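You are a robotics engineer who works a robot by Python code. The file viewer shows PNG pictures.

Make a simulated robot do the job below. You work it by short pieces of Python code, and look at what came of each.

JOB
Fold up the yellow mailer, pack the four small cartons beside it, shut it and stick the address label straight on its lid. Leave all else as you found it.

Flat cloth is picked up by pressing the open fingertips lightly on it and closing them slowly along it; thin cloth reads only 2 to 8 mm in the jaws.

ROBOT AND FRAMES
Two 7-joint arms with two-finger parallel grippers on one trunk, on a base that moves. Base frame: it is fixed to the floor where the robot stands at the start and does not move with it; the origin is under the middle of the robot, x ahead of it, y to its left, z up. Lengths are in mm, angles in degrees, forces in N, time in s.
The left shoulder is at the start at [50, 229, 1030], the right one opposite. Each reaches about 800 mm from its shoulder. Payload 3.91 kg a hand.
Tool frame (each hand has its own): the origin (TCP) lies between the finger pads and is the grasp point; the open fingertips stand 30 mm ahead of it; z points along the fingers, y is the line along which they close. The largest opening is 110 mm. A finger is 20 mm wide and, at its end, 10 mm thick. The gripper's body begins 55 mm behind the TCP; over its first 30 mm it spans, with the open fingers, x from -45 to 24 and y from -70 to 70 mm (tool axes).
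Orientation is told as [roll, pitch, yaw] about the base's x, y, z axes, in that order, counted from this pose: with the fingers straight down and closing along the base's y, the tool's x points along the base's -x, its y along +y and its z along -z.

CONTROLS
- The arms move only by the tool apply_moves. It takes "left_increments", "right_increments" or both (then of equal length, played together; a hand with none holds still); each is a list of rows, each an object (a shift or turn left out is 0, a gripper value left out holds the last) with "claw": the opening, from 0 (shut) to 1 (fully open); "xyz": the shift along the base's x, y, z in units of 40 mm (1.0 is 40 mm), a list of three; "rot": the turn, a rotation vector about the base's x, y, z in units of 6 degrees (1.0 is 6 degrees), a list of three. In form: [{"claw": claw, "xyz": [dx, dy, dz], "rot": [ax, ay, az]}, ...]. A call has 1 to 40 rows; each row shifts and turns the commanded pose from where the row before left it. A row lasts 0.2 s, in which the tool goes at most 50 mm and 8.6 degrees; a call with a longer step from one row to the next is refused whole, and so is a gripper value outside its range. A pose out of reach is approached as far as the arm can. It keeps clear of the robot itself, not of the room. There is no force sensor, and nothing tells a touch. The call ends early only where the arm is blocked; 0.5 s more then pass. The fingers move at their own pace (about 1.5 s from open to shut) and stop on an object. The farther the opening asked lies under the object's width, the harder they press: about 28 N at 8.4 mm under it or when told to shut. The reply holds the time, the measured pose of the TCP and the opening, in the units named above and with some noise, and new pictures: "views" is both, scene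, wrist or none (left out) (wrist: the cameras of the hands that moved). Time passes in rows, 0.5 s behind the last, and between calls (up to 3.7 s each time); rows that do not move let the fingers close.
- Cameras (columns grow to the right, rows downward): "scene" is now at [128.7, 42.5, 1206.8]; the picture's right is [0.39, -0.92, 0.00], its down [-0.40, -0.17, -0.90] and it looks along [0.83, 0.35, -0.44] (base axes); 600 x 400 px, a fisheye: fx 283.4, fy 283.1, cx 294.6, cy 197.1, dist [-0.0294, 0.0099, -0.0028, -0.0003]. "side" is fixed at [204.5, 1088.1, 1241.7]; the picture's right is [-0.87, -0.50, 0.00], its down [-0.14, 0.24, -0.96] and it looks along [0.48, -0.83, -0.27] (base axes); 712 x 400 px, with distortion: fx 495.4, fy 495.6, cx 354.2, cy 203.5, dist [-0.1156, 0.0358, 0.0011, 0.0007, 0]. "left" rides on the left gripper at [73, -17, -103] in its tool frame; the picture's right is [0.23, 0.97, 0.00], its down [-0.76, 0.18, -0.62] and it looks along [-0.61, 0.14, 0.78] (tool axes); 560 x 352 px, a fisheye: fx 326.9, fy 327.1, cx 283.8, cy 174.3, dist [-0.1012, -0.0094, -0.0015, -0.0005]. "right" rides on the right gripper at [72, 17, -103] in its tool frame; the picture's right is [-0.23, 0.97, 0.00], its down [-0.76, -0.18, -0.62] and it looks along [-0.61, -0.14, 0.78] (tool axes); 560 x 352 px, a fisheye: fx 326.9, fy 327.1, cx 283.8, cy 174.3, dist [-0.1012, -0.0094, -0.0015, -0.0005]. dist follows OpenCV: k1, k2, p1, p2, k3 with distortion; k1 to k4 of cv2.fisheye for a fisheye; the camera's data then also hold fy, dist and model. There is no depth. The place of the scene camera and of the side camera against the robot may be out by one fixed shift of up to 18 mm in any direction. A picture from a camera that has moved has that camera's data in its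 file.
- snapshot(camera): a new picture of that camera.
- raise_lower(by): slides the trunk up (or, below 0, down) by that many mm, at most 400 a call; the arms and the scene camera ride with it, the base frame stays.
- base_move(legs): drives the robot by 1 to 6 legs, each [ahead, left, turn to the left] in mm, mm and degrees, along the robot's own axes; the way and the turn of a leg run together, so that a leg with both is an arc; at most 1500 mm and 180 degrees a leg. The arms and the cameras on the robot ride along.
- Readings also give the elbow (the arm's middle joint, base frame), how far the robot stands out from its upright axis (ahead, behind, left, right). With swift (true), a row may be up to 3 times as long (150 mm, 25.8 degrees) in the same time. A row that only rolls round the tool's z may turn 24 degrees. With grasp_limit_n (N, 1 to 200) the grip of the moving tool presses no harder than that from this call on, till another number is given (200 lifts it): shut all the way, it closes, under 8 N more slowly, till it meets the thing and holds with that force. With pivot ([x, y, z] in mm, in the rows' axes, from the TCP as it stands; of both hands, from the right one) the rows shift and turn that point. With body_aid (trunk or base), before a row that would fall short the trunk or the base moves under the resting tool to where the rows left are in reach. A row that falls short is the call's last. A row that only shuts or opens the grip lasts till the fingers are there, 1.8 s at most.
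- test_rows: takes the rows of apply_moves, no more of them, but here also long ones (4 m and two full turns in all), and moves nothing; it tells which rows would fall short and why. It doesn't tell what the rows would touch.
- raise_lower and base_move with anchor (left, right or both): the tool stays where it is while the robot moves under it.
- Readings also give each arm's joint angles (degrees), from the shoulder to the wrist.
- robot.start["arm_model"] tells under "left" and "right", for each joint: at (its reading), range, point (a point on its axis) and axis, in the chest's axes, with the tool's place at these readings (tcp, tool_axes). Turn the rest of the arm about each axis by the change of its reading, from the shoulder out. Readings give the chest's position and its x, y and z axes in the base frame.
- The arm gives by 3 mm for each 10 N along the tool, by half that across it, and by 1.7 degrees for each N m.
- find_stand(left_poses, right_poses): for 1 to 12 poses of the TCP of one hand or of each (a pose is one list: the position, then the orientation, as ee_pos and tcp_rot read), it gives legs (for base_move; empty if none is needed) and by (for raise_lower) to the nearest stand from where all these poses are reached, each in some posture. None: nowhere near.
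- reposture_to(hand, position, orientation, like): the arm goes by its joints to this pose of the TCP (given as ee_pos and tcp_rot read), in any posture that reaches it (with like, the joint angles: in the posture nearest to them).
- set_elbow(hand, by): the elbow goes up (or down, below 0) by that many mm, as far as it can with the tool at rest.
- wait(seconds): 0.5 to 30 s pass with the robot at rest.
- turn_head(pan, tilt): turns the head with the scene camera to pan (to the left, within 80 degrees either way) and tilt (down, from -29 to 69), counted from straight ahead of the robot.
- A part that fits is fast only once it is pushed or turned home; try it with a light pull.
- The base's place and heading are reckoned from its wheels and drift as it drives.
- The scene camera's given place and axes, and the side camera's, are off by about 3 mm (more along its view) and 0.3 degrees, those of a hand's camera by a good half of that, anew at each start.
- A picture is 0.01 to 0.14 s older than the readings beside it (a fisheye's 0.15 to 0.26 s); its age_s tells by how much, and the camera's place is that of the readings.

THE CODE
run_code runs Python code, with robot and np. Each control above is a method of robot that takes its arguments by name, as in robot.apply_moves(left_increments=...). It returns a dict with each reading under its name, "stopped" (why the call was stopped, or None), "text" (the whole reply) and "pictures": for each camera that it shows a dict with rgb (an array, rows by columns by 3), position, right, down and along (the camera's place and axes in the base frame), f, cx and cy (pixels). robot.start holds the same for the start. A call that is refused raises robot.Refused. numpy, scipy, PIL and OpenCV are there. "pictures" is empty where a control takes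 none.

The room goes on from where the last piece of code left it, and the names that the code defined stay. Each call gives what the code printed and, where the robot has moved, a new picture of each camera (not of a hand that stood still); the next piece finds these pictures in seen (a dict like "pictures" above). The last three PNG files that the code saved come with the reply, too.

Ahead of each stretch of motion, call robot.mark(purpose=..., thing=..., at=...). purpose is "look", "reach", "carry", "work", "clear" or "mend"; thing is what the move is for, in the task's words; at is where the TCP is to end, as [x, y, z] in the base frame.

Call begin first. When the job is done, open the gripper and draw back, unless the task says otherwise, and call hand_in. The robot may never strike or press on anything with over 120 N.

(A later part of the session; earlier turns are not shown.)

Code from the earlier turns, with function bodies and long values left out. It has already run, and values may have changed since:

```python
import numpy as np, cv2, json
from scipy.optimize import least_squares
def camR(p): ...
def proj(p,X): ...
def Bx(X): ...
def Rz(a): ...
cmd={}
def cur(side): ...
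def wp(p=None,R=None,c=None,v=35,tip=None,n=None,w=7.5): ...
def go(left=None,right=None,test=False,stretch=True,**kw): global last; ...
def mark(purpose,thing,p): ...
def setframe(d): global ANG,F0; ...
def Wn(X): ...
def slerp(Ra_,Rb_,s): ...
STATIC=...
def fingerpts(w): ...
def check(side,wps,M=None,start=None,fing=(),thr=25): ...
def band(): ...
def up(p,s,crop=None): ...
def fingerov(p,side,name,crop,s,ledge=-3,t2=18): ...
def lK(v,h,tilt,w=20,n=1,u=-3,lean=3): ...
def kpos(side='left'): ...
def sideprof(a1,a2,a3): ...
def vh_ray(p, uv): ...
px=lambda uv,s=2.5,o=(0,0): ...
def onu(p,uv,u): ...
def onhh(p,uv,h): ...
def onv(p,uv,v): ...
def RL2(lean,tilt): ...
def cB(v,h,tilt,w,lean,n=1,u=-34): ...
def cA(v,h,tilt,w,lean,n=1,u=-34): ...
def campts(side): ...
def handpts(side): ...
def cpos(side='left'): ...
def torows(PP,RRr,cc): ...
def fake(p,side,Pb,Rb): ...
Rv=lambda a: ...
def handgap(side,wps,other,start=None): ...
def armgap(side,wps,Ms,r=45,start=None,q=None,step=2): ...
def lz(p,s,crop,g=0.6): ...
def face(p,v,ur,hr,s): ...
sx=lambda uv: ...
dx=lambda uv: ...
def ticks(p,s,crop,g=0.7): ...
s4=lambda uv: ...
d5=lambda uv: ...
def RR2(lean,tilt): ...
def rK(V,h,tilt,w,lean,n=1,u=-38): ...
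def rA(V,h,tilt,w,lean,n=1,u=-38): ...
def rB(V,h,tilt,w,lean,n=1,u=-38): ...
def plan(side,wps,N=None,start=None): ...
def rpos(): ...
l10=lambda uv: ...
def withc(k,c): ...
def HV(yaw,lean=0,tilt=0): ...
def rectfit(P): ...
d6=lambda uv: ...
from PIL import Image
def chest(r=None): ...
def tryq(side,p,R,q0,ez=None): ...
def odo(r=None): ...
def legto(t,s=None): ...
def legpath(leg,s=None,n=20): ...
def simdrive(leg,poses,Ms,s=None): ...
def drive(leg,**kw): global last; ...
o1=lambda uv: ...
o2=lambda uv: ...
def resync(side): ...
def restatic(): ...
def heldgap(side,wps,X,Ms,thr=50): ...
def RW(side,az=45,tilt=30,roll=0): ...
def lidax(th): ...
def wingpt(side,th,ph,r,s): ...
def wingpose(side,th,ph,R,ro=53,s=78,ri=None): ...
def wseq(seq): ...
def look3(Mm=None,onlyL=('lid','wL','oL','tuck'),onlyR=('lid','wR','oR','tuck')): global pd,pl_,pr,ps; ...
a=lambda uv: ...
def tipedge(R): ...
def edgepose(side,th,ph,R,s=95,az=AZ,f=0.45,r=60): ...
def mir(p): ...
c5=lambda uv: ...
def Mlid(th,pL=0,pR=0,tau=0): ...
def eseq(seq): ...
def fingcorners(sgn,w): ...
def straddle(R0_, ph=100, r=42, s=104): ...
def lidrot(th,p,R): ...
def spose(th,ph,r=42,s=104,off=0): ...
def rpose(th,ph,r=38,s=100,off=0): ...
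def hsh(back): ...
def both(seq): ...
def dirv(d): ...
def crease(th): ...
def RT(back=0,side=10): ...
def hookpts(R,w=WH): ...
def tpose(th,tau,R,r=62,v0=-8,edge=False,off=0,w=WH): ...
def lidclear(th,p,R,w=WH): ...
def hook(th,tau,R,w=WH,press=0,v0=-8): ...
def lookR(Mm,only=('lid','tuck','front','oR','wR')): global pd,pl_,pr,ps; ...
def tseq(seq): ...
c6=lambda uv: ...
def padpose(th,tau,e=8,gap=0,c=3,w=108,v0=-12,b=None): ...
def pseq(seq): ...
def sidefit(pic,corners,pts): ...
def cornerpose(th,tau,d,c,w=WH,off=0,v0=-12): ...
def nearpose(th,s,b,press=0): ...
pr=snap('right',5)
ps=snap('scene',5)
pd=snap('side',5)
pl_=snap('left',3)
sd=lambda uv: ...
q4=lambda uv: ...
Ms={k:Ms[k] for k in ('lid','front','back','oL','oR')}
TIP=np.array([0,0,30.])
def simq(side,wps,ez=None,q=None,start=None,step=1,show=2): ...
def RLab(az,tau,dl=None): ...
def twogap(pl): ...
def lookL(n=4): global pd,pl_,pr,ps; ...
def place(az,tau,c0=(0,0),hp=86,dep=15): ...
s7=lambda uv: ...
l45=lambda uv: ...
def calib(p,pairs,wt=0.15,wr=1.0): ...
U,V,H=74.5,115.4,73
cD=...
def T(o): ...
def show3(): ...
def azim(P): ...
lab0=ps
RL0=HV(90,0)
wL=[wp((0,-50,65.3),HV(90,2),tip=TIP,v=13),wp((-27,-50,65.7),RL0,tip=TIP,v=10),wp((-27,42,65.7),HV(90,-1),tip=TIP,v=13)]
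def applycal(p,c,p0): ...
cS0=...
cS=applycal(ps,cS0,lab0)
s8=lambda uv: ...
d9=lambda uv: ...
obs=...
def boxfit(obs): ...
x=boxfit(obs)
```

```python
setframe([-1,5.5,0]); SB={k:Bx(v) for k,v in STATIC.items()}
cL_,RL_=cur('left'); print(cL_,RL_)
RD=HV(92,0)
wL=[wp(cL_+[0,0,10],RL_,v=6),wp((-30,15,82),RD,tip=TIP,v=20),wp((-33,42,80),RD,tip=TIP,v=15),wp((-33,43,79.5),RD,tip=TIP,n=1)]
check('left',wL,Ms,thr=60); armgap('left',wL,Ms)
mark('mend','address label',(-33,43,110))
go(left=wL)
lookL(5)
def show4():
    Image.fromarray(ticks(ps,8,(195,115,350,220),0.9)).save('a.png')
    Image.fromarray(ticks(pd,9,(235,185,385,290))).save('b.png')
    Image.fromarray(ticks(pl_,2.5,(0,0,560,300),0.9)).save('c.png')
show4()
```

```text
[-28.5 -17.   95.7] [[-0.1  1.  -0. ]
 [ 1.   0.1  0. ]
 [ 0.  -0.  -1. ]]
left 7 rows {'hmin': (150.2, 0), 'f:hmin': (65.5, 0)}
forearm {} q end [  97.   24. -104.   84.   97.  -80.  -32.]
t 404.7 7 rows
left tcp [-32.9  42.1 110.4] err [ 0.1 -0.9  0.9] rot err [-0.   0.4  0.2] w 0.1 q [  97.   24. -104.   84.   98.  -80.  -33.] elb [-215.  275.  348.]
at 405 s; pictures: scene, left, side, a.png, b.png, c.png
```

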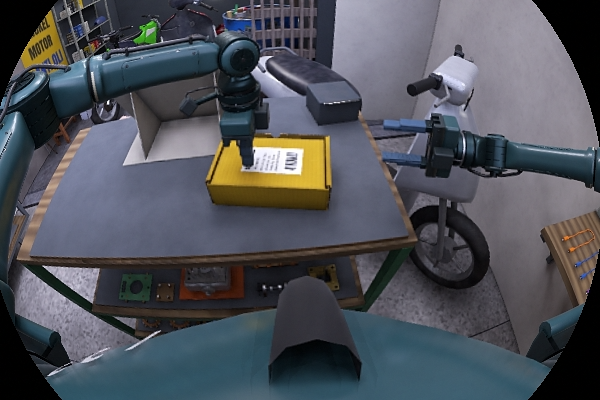

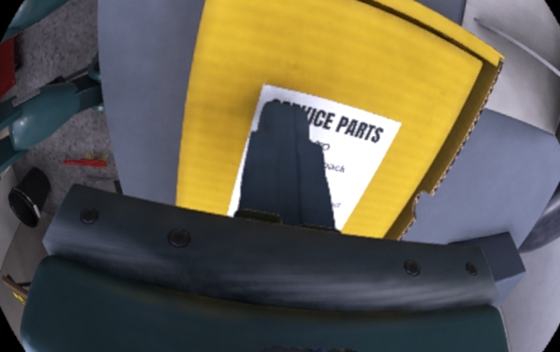

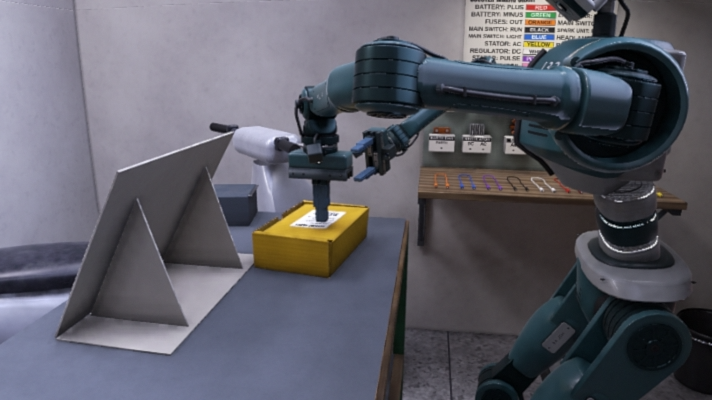

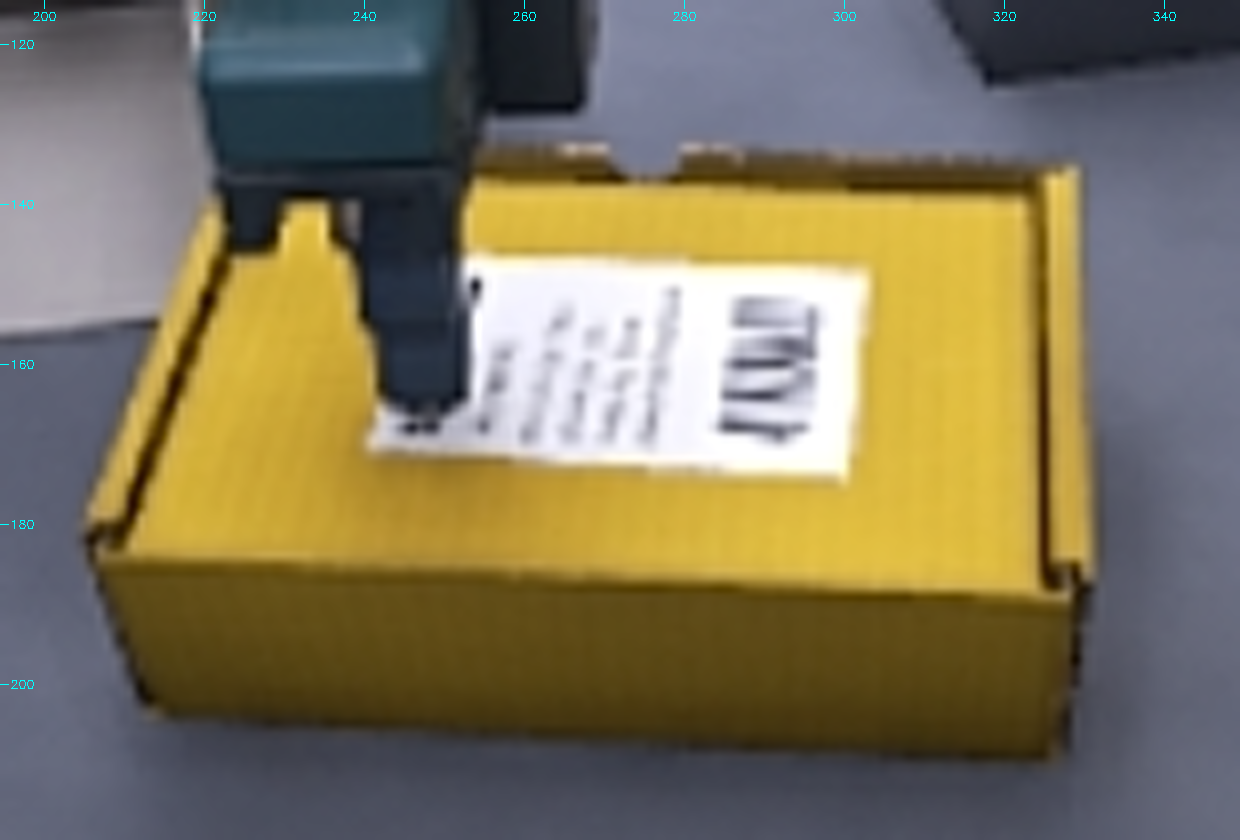

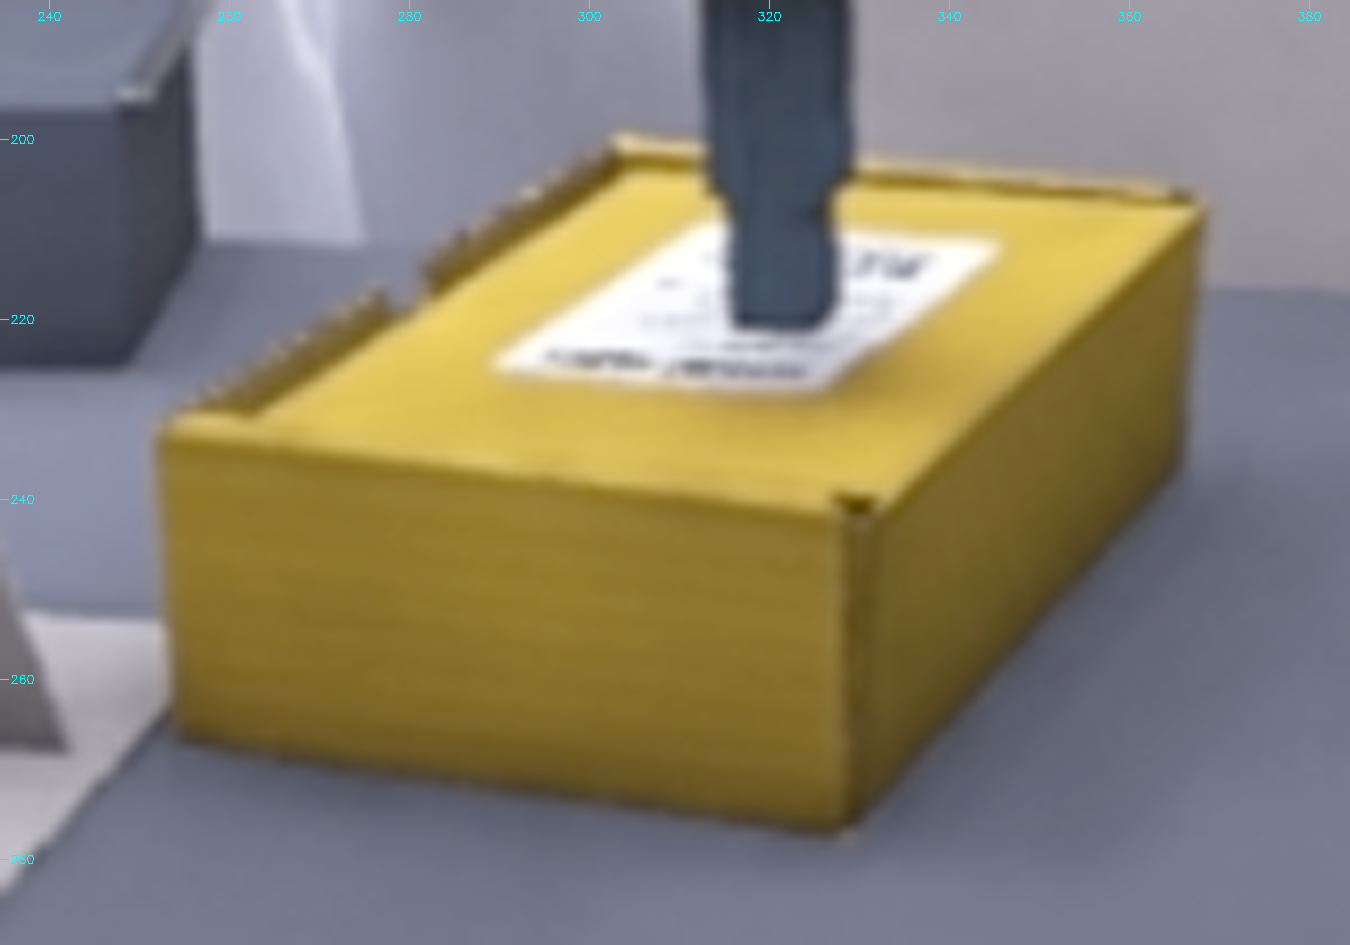

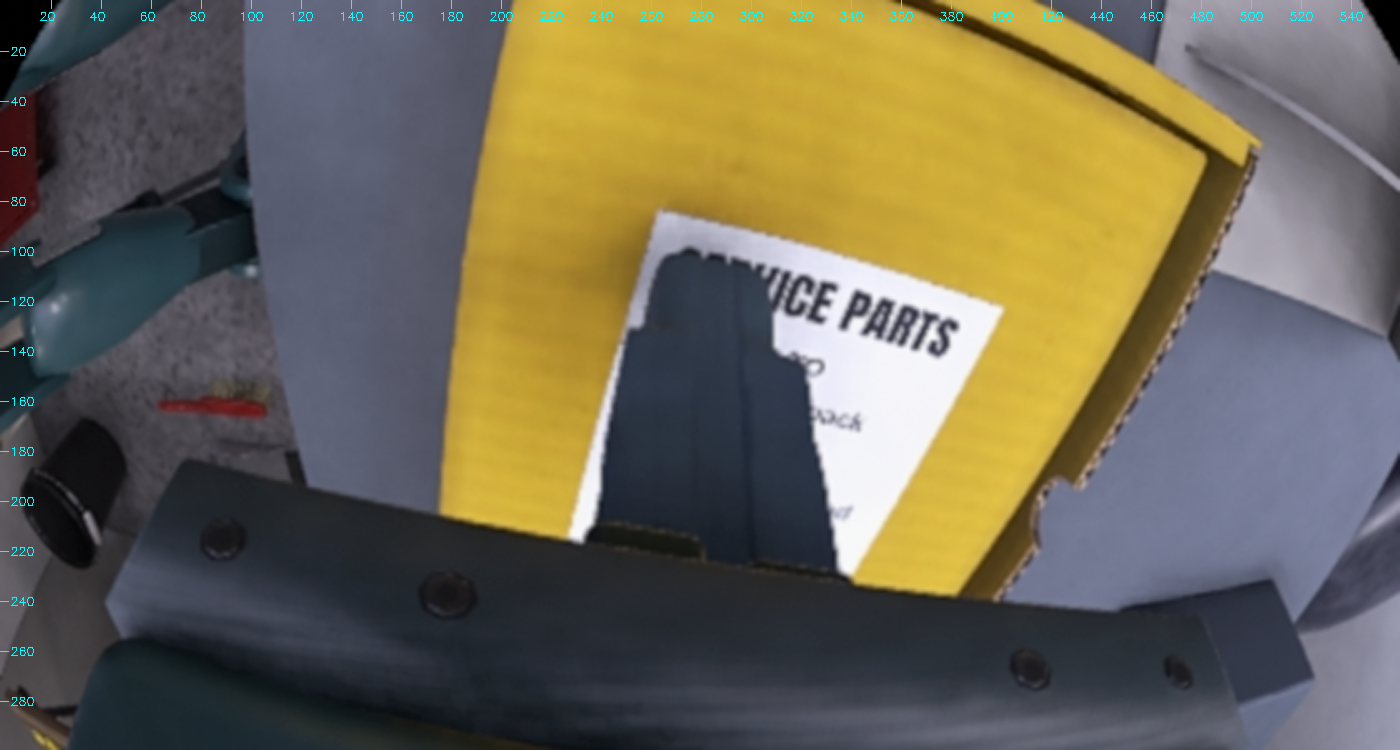

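```python
print('label L',[onhh(pl_,px(uv),69.5) for uv in ((660,210),(1004,310),(568,540),(850,578))],'far wall',[onhh(pl_,px(uv),73) for uv in ((1253,155),(1083,485),(1035,548))],'near',[onhh(pl_,px(uv),70) for uv in ((514,2),(462,270),(440,510))])
def dabs(spots,first=True):
    w=[]; prev=None
    for u_,v_,h_ in spots:
        if prev is not None:
            w+=[wp((prev[0],prev[1],75),RD,tip=TIP,n=1),wp((u_,v_,76),RD,tip=TIP,v=32)]
        w+=[wp((u_,v_,h_),RD,tip=TIP,n=2),wp((u_,v_,h_),RD,tip=TIP,n=1)]; prev=(u_,v_)
    return w
# whole rows, so that each press is straight down
def dabw(spots):
    w=[]; prev=None
    for u_,v_,h_ in spots:
        if prev is not None:
            n=int(np.ceil(np.hypot(u_-prev[0],v_-prev[1])/33))
            w+=[wp((prev[0],prev[1],76),RD,tip=TIP,n=1),wp((u_,v_,77),RD,tip=TIP,n=n),wp((u_,v_,72),RD,tip=TIP,n=1)]
        else: w+=[wp((u_,v_,72),RD,tip=TIP,n=1)]
        w+=[wp((u_,v_,h_),RD,tip=TIP,n=1),wp((u_,v_,h_),RD,tip=TIP,n=1)]; prev=(u_,v_)
    return w
wL=dabw([(-34,42,65),(-34,14,65),(19,42,63.5),(19,14,63.5),(19,-16,63.5),(19,-46,63.5)])
check('left',wL,Ms,thr=60); armgap('left',wL,Ms); go(left=wL,test=True)
```

```text
label L [array([-44.2,  54.9,  69.5]), array([30.3, 54.5, 69.5]), array([-46.6, -37.6,  69.5]), array([ 28.1, -31.6,  69.5])] far wall [array([ 72.2, 115.2,  73. ]), array([73.9, 17.9, 73. ]), array([72.4, -5.7, 73. ])] near [array([-80.2,  90.4,  70. ]), array([-80.7,  33. ,  70. ]), array([-80.9, -36.7,  70. ])]
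left 29 rows {'signboard': (53.7, 11), 'hmin': (148.5, 13), 'f:hmin': (63.5, 13)}
forearm {} q end [  92.    3. -103.   57.   99.  -81.  -39.]
29 rows; every row is in reach
at 405 s; pictures: scene, side
```

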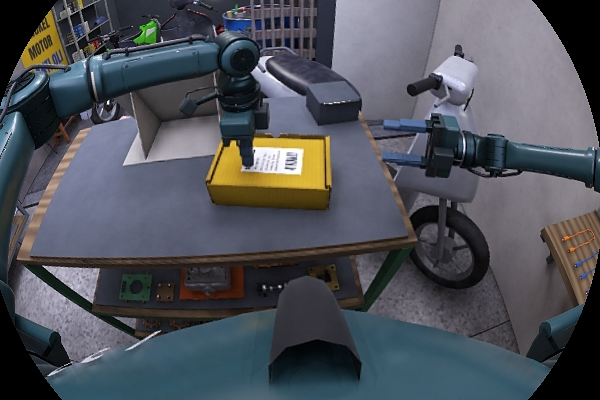

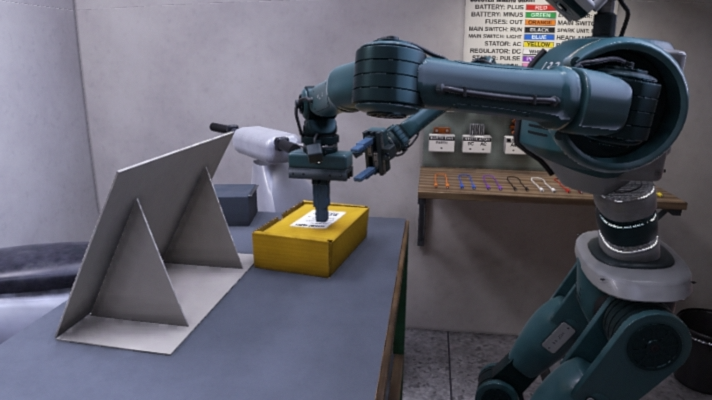

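```python
mark('work','address label',(19,-46,93.5))
go(left=wL)
lookL(5); show4()
```

```text
t 410.6 29 rows
left tcp [ 20.6 -45.5  97.6] err [1.6 0.5 4.1] rot err [0.1 0.6 0.3] w 0.1 q [  92.    3. -102.   56.   99.  -82.  -39.] elb [-190.  167.  326.]
at 411 s; pictures: scene, left, side, a.png, b.png, c.png
```

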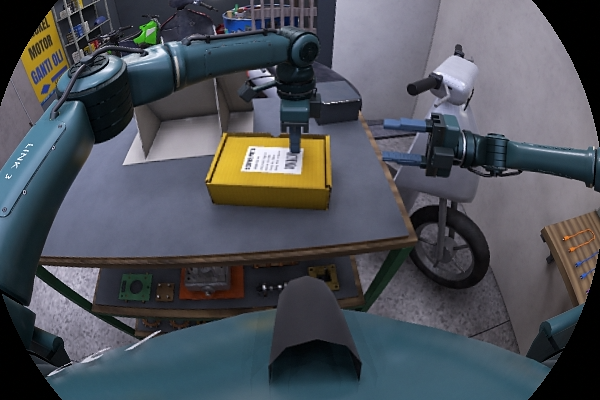

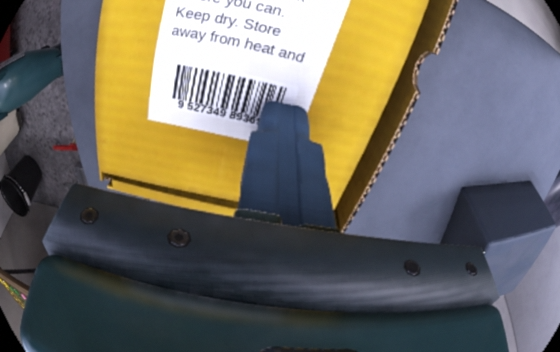

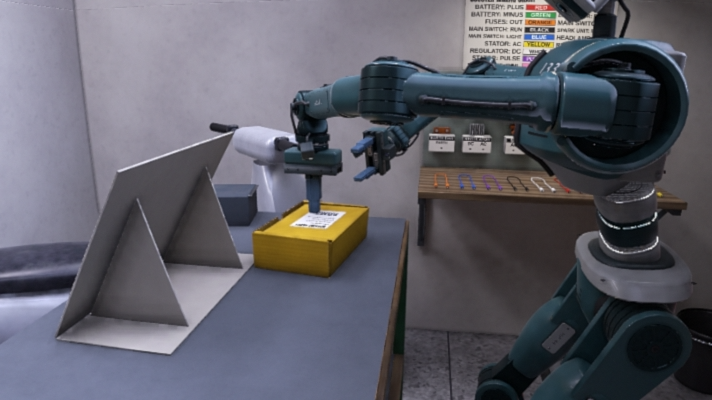

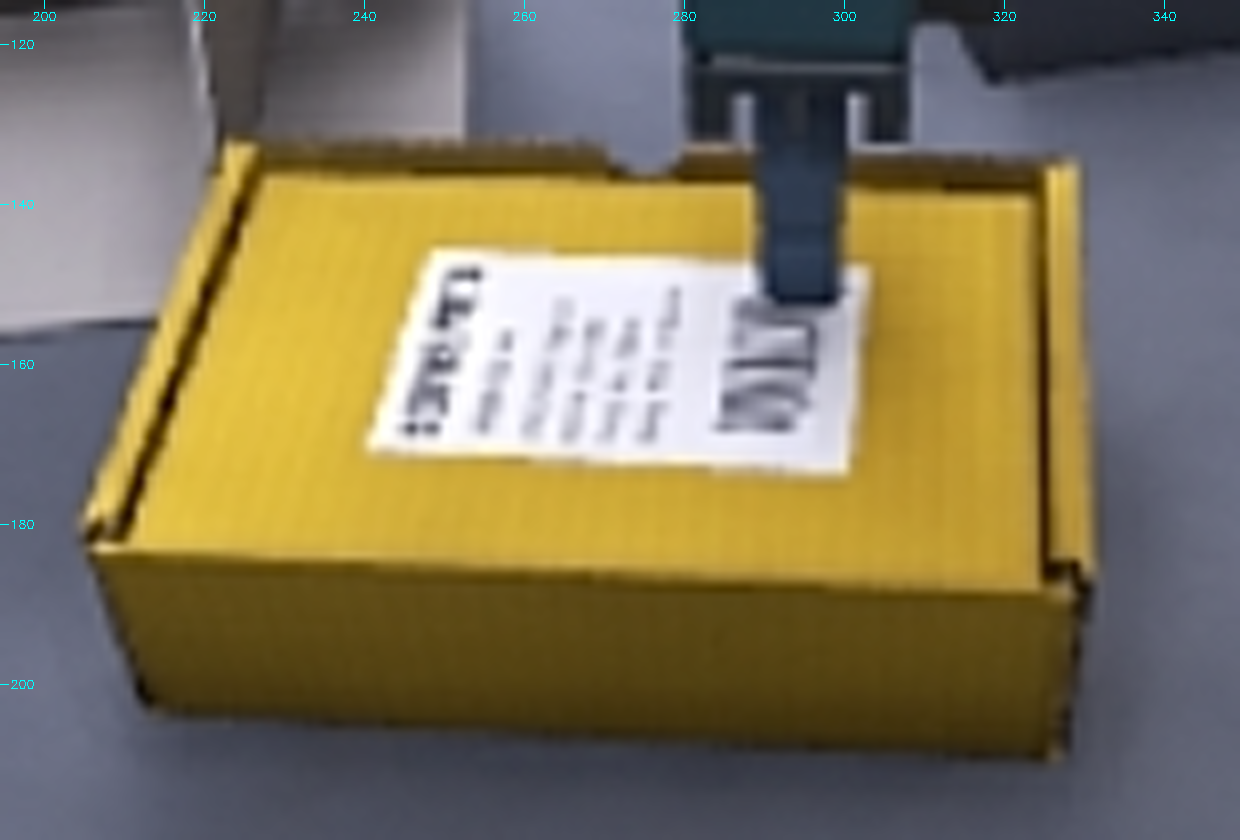

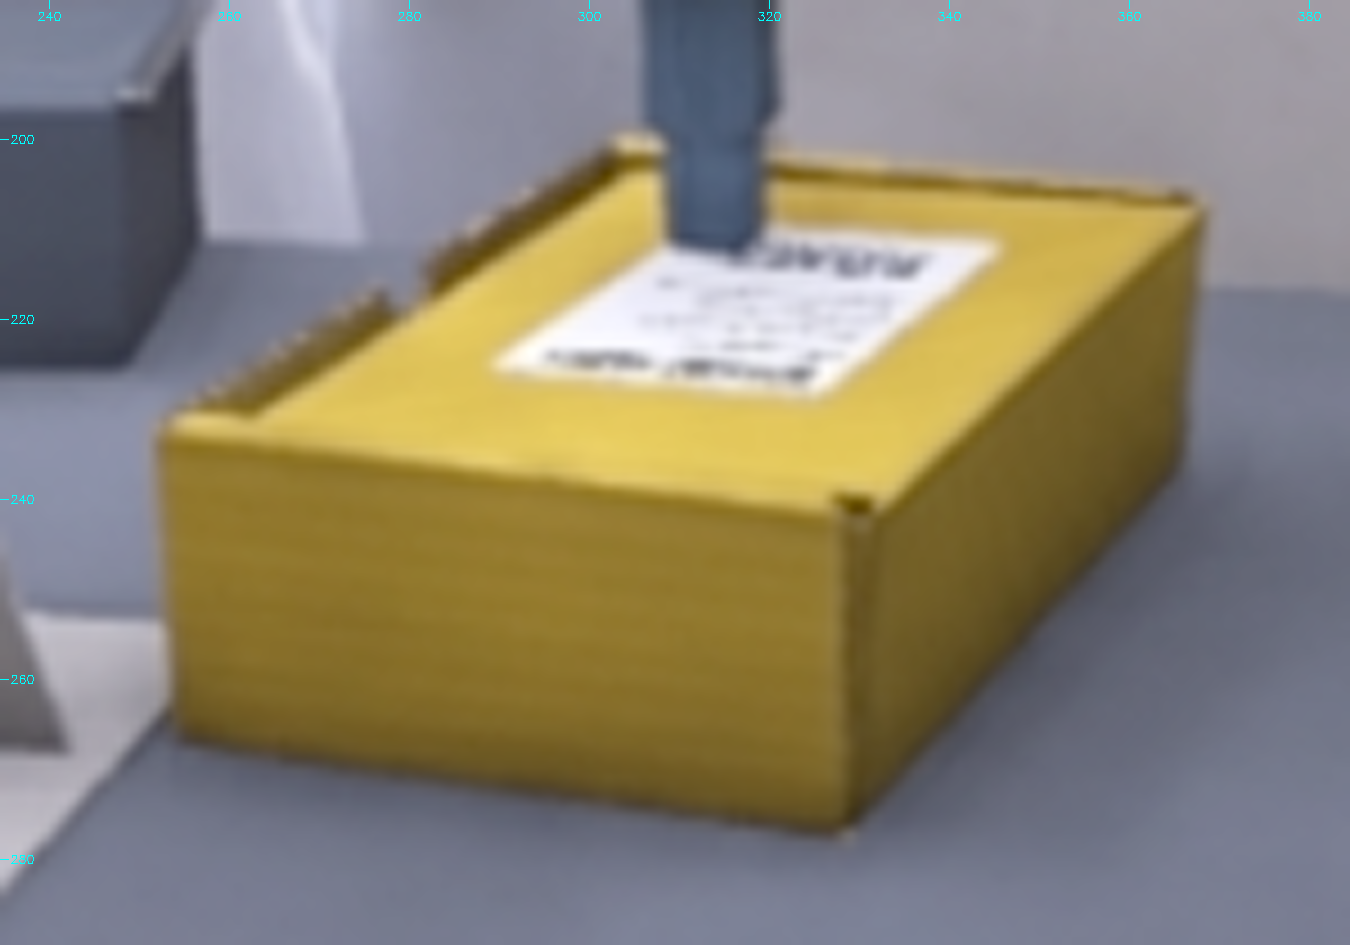

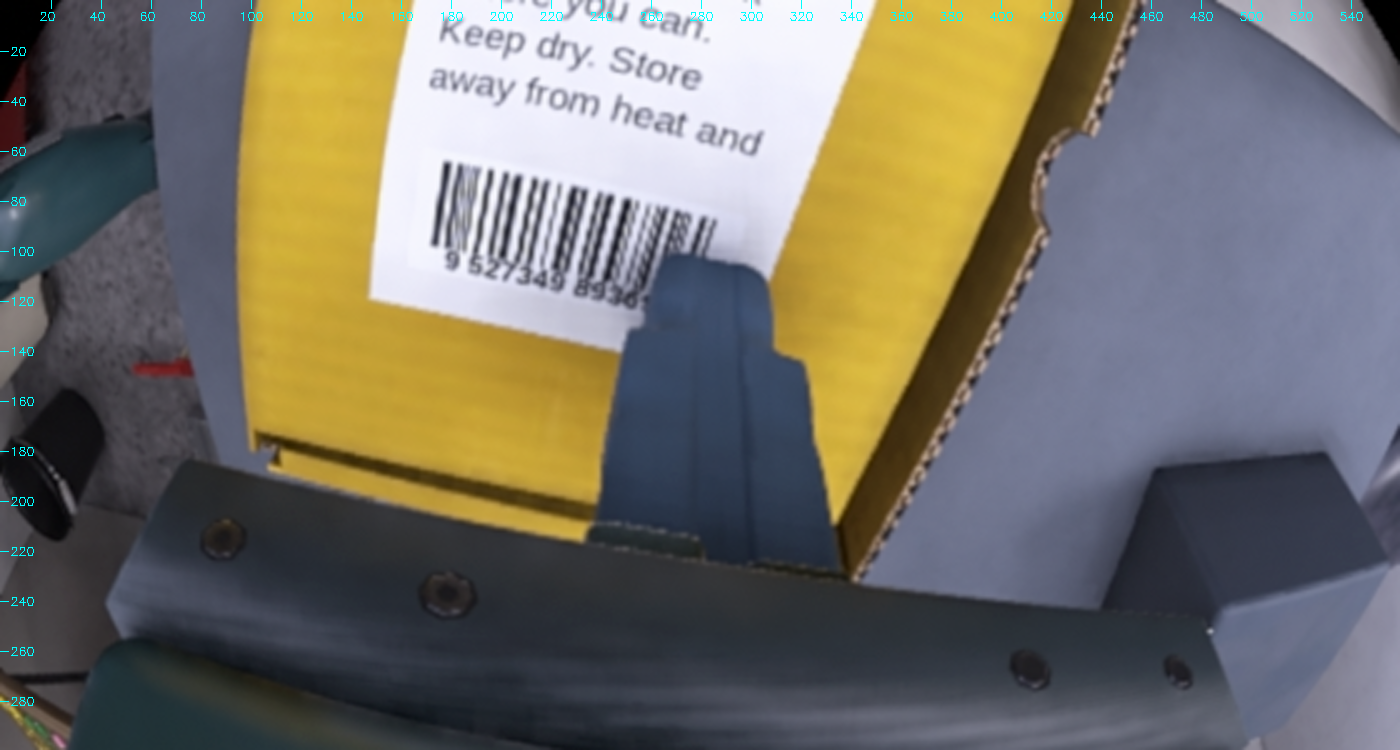

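```python
plC=pl_; pdC=pd; psC=ps
mark('mend','yellow mailer lid',(30,-46,93))
go(left=[wp((21,-46,62.8),RD,tip=TIP,n=1),wp((29.5,-46,63),RD,tip=TIP,v=2.5),wp((30,-46,63),RD,tip=TIP,n=1)])
lookL(5); show4()
```

```text
t 412.0 6 rows
left tcp [ 28.6 -45.2  99.8] err [-1.4  0.8  6.8] rot err [0.1 0.9 0.1] w 0.1 q [  92.    1. -101.   51.   99.  -83.  -42.] elb [-187.  154.  326.]
at 412 s; pictures: scene, left, side, a.png, b.png, c.png
```

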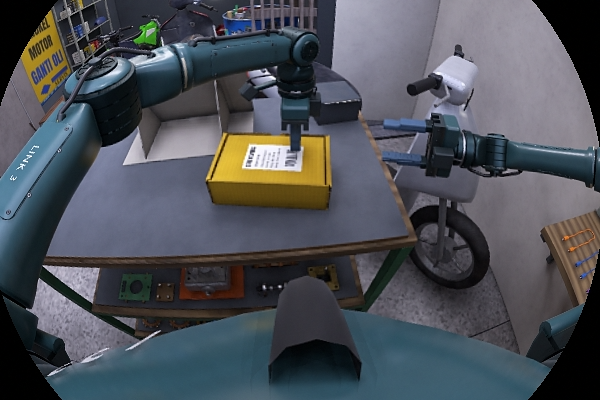

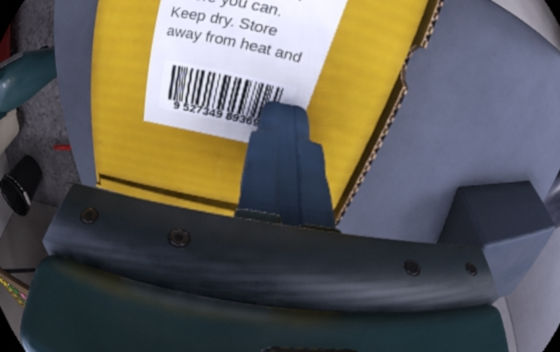

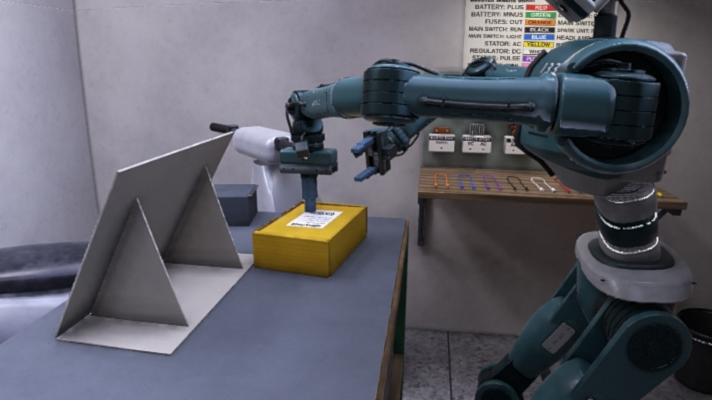

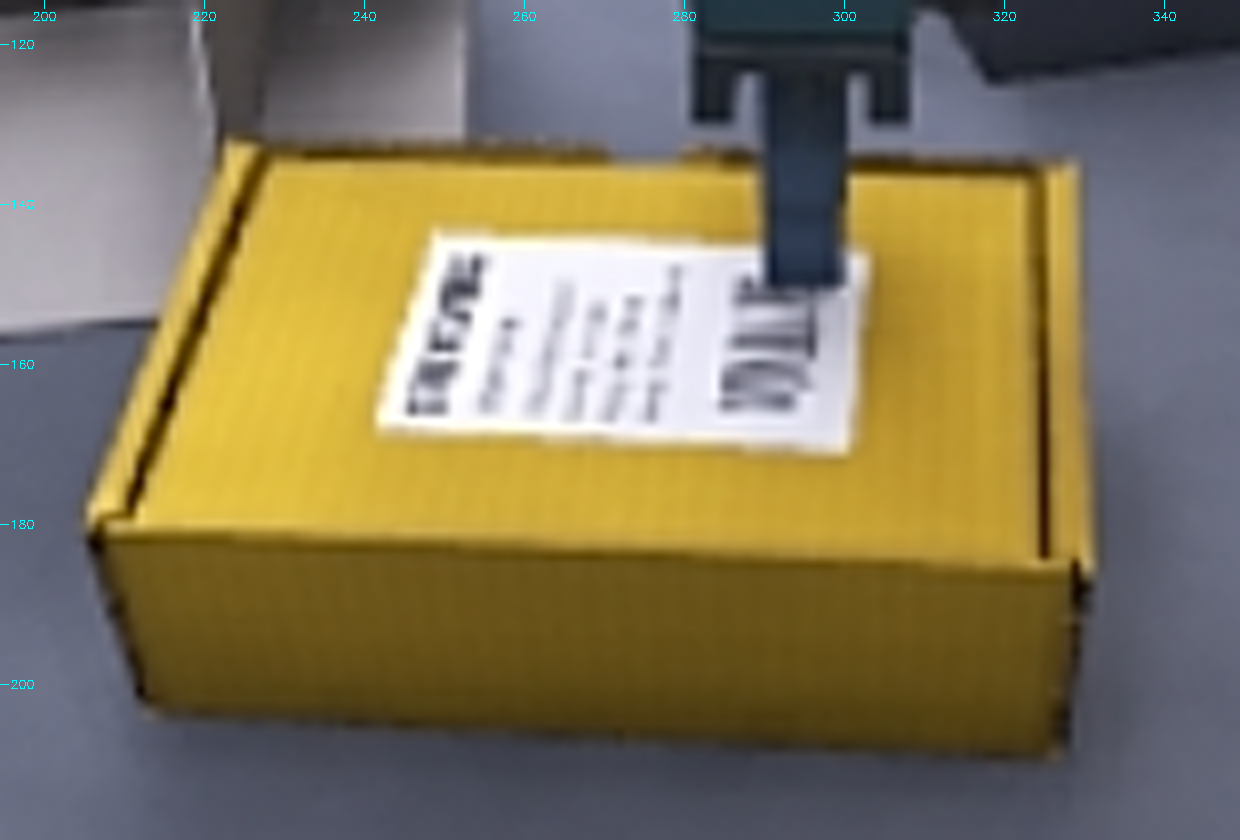

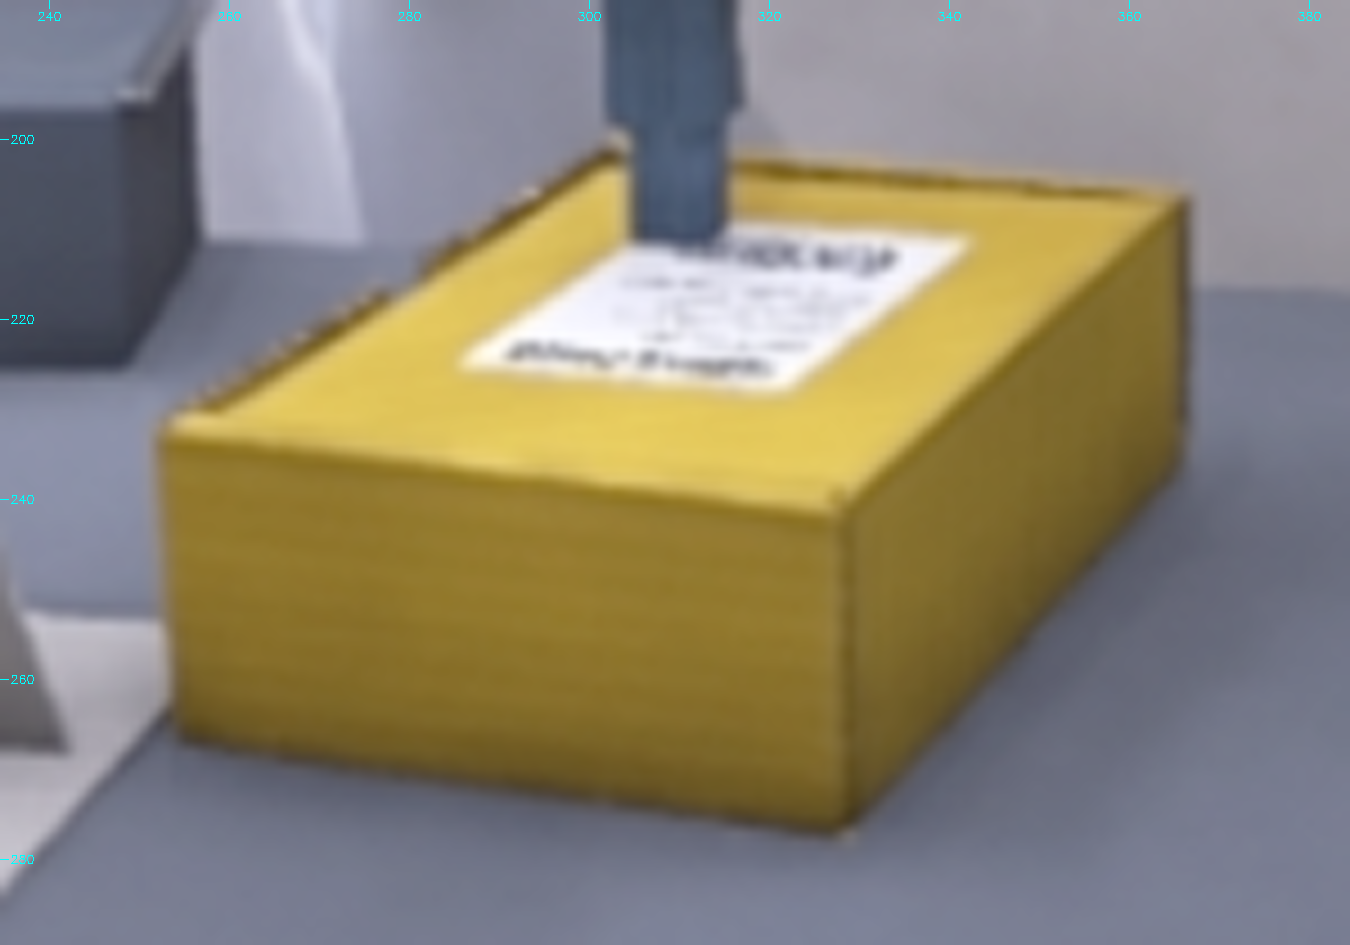

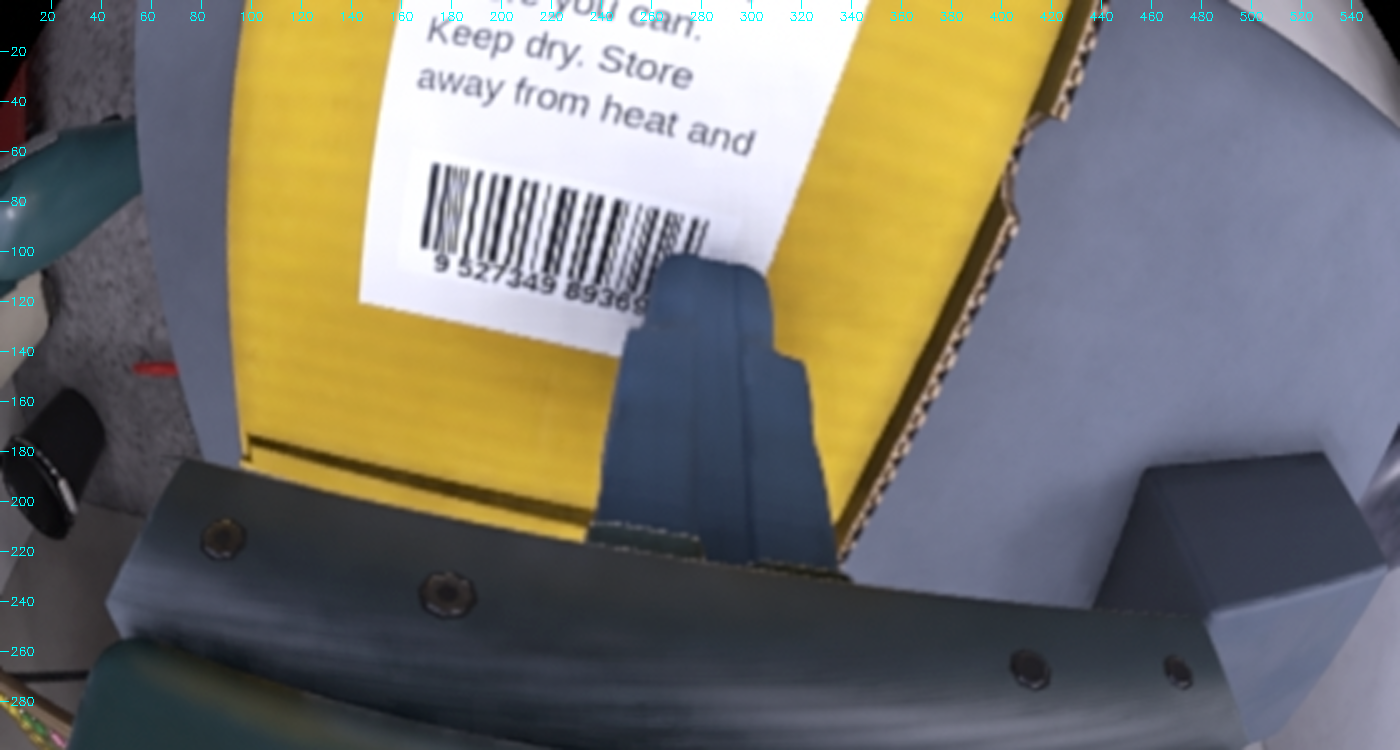

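```python
RE=HV(100,10)
wL=[wp((29,-46,74),RD,tip=TIP,n=2),wp((10,-20,125),slerp(RD,RE,.3),c=20,tip=TIP,v=30),wp((-40,60,204),RE,c=90,v=32),wp((-40.5,61,205),RE,c=90,n=2)]
check('left',wL,Ms,thr=70); armgap('left',wL,Ms); go(left=wL,test=True)
mark('clear','yellow mailer',(-40.5,61,205))
go(left=wL)
lookL(5); show4()
```

```text
left 10 rows {'hmin': (148.0, 0), 'f:hmin': (63.0, 0)}
forearm {} q end [102.  33. -94.  89. 105. -84. -28.]
10 rows; every row is in reach
t 414.3 10 rows
left tcp [-39.5  61.7 208. ] err [1.  0.7 3. ] rot err [-0.1  0.5  0.1] w 90.1 q [103.  33. -95.  89. 106. -84. -28.] elb [-242.  319.  378.]
at 414 s; pictures: scene, left, side, a.png, b.png, c.png
```

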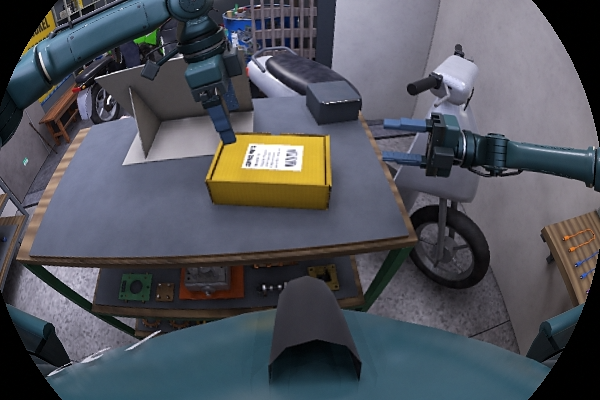

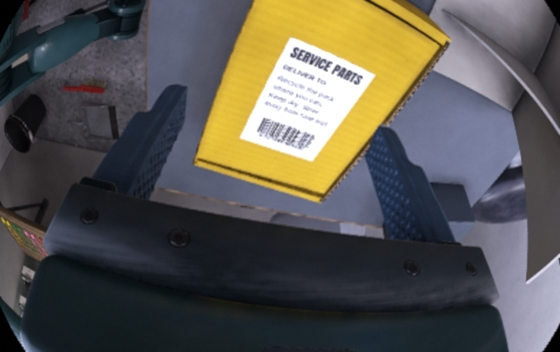

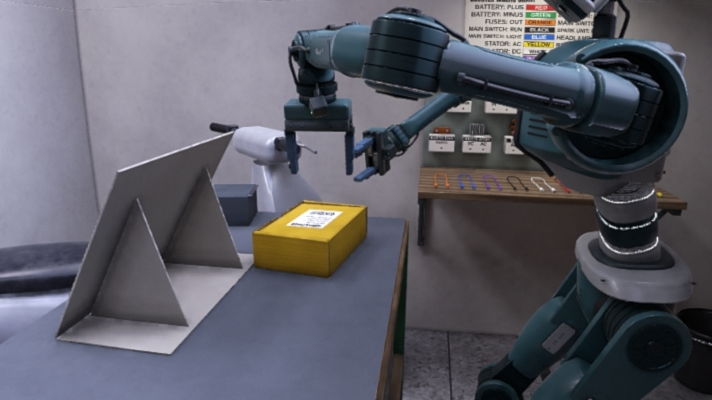

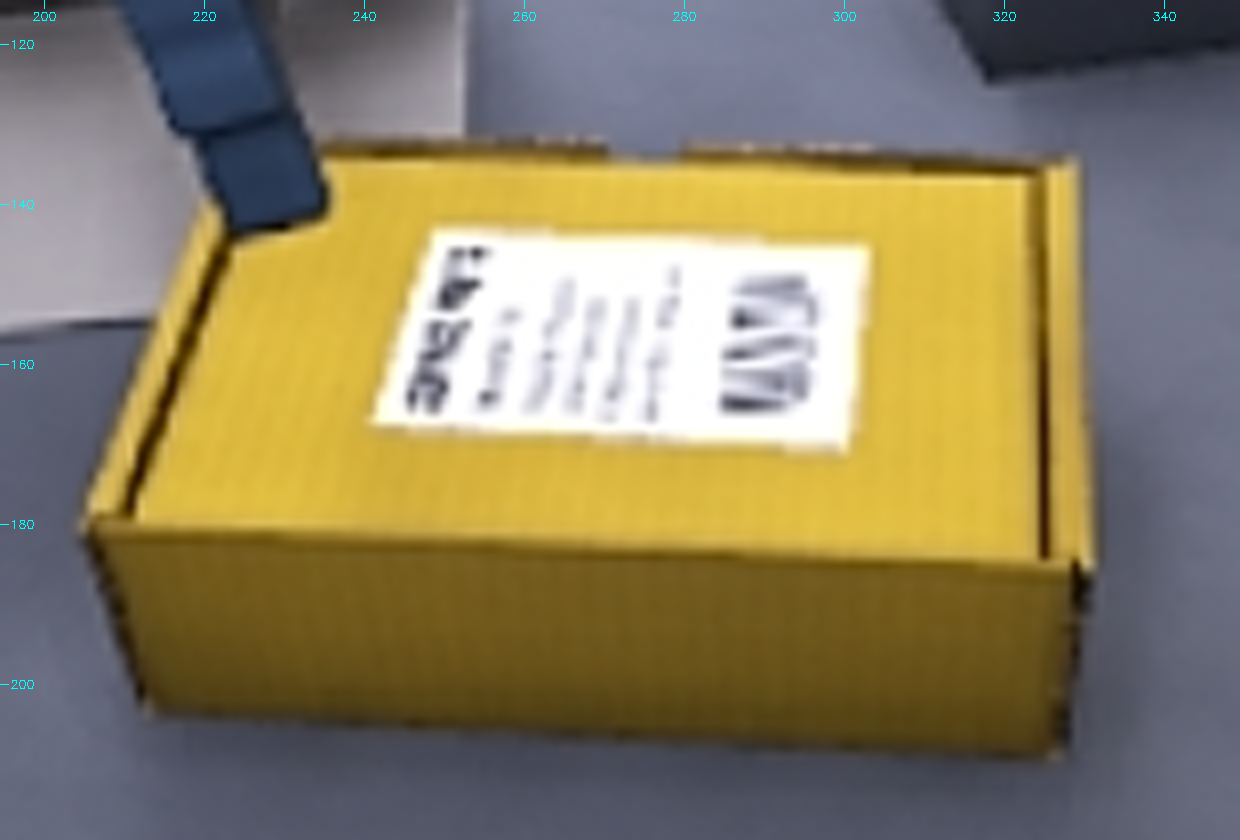

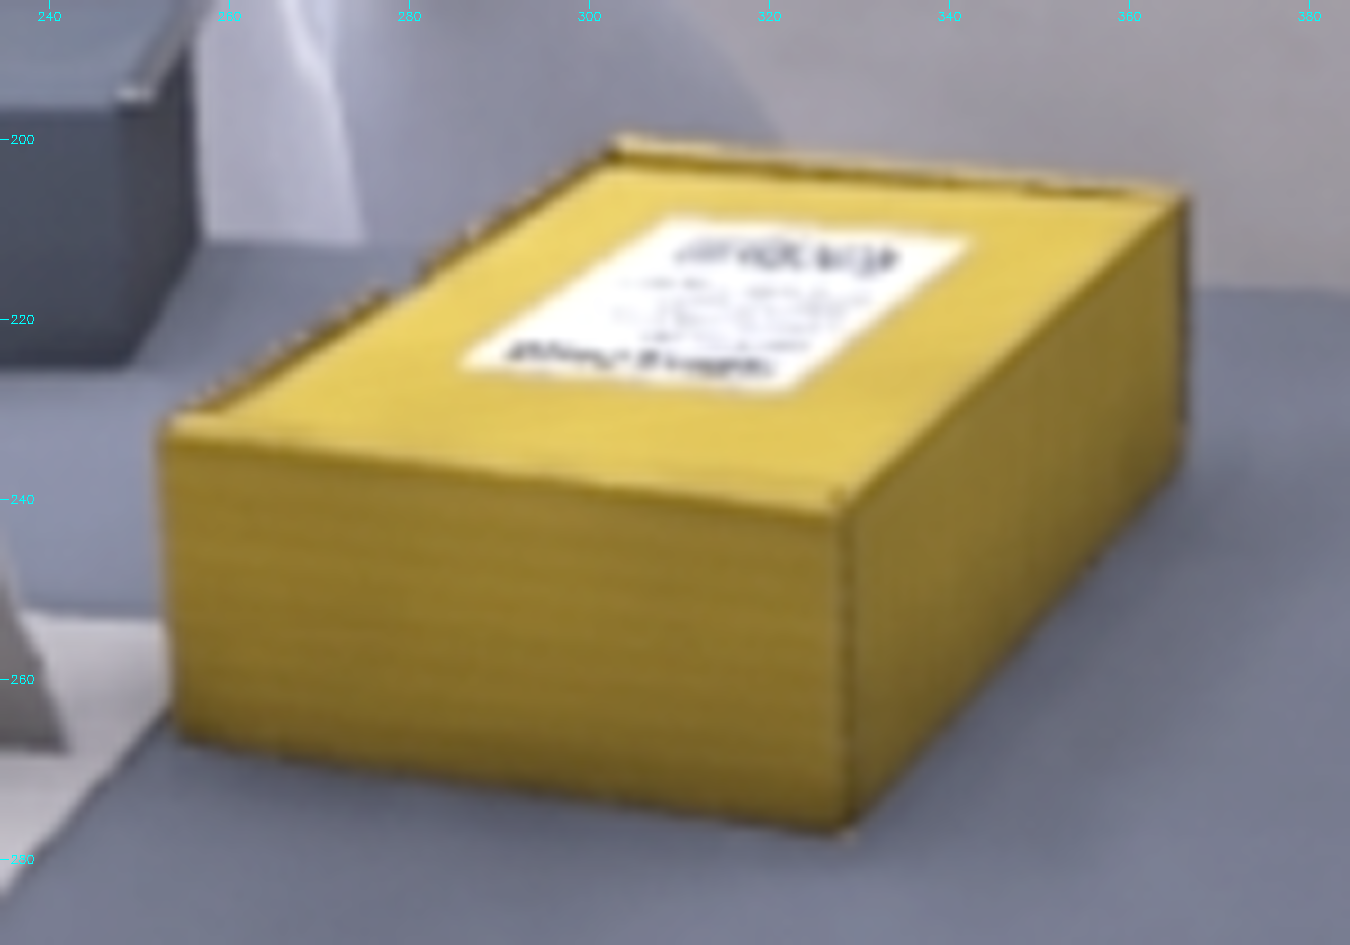

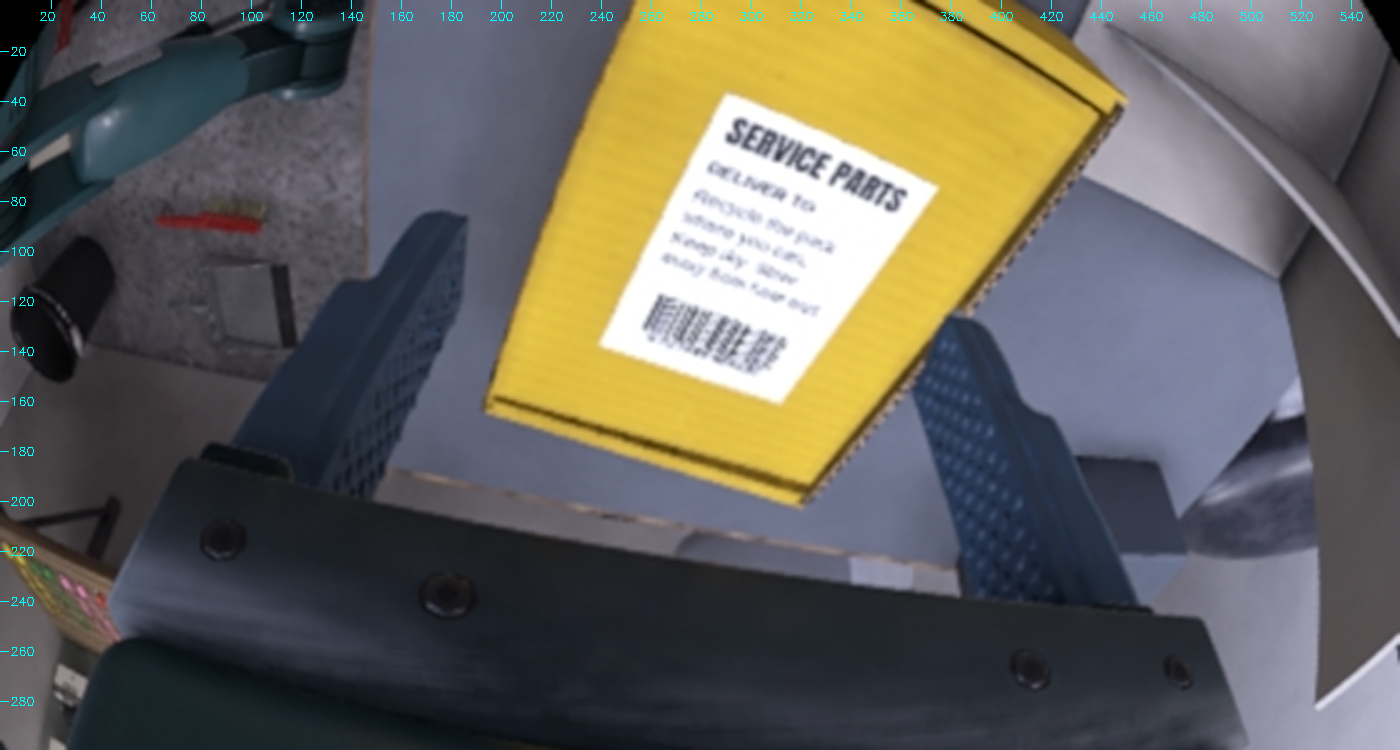

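```python
pdE=pd
r=robot.wait(seconds=3)
lookL(5)
print('change in box crop',np.abs(pd['rgb'][195:280,245:375].astype(float)-pdE['rgb'][195:280,245:375]).mean(), np.abs(pd['rgb'][195:280,245:375].astype(float)-pdE['rgb'][195:280,245:375]).max())
Lb=[onhh(pl_,px(uv),h) for uv,h in (((727,92),70.5),((938,187),69),((781,405),69),((598,344),70.5))]
Bo=[onhh(pl_,px(uv),73) for uv in ((1128,100),(803,507),(485,410))]
print(np.round(Lb,1)); rectfit(Lb); print(np.round(Bo,1),azim(Bo[:2]),azim(Bo[1:]))
s0=robot.start['pictures']['side']
Image.fromarray(np.concatenate([up(s0,2),up(pd,2)],0)).save('a.png')
Image.fromarray(ticks(pr,3.5,(200,0,560,220),0.8)).save('b.png')
Image.fromarray(ticks(pl_,5,(180,0,470,215),1.0)).save('c.png')
```

```text
change in box crop 0.4016289592760181 4.0
[[-39.   53.7  70.5]
 [ 36.   52.6  69. ]
 [ 34.6 -61.5  69. ]
 [-42.1 -60.2  70.5]]
centre [-2.6 -3.8 69.8] sides 75.8 114.0 azimuths -0.9 -91.1
[[  72.2  118.    73. ]
 [  71.2 -112.5   73. ]
 [ -75.8 -112.8   73. ]] 89.8 0.1
at 417 s; pictures: scene, side, a.png, b.png, c.png
```

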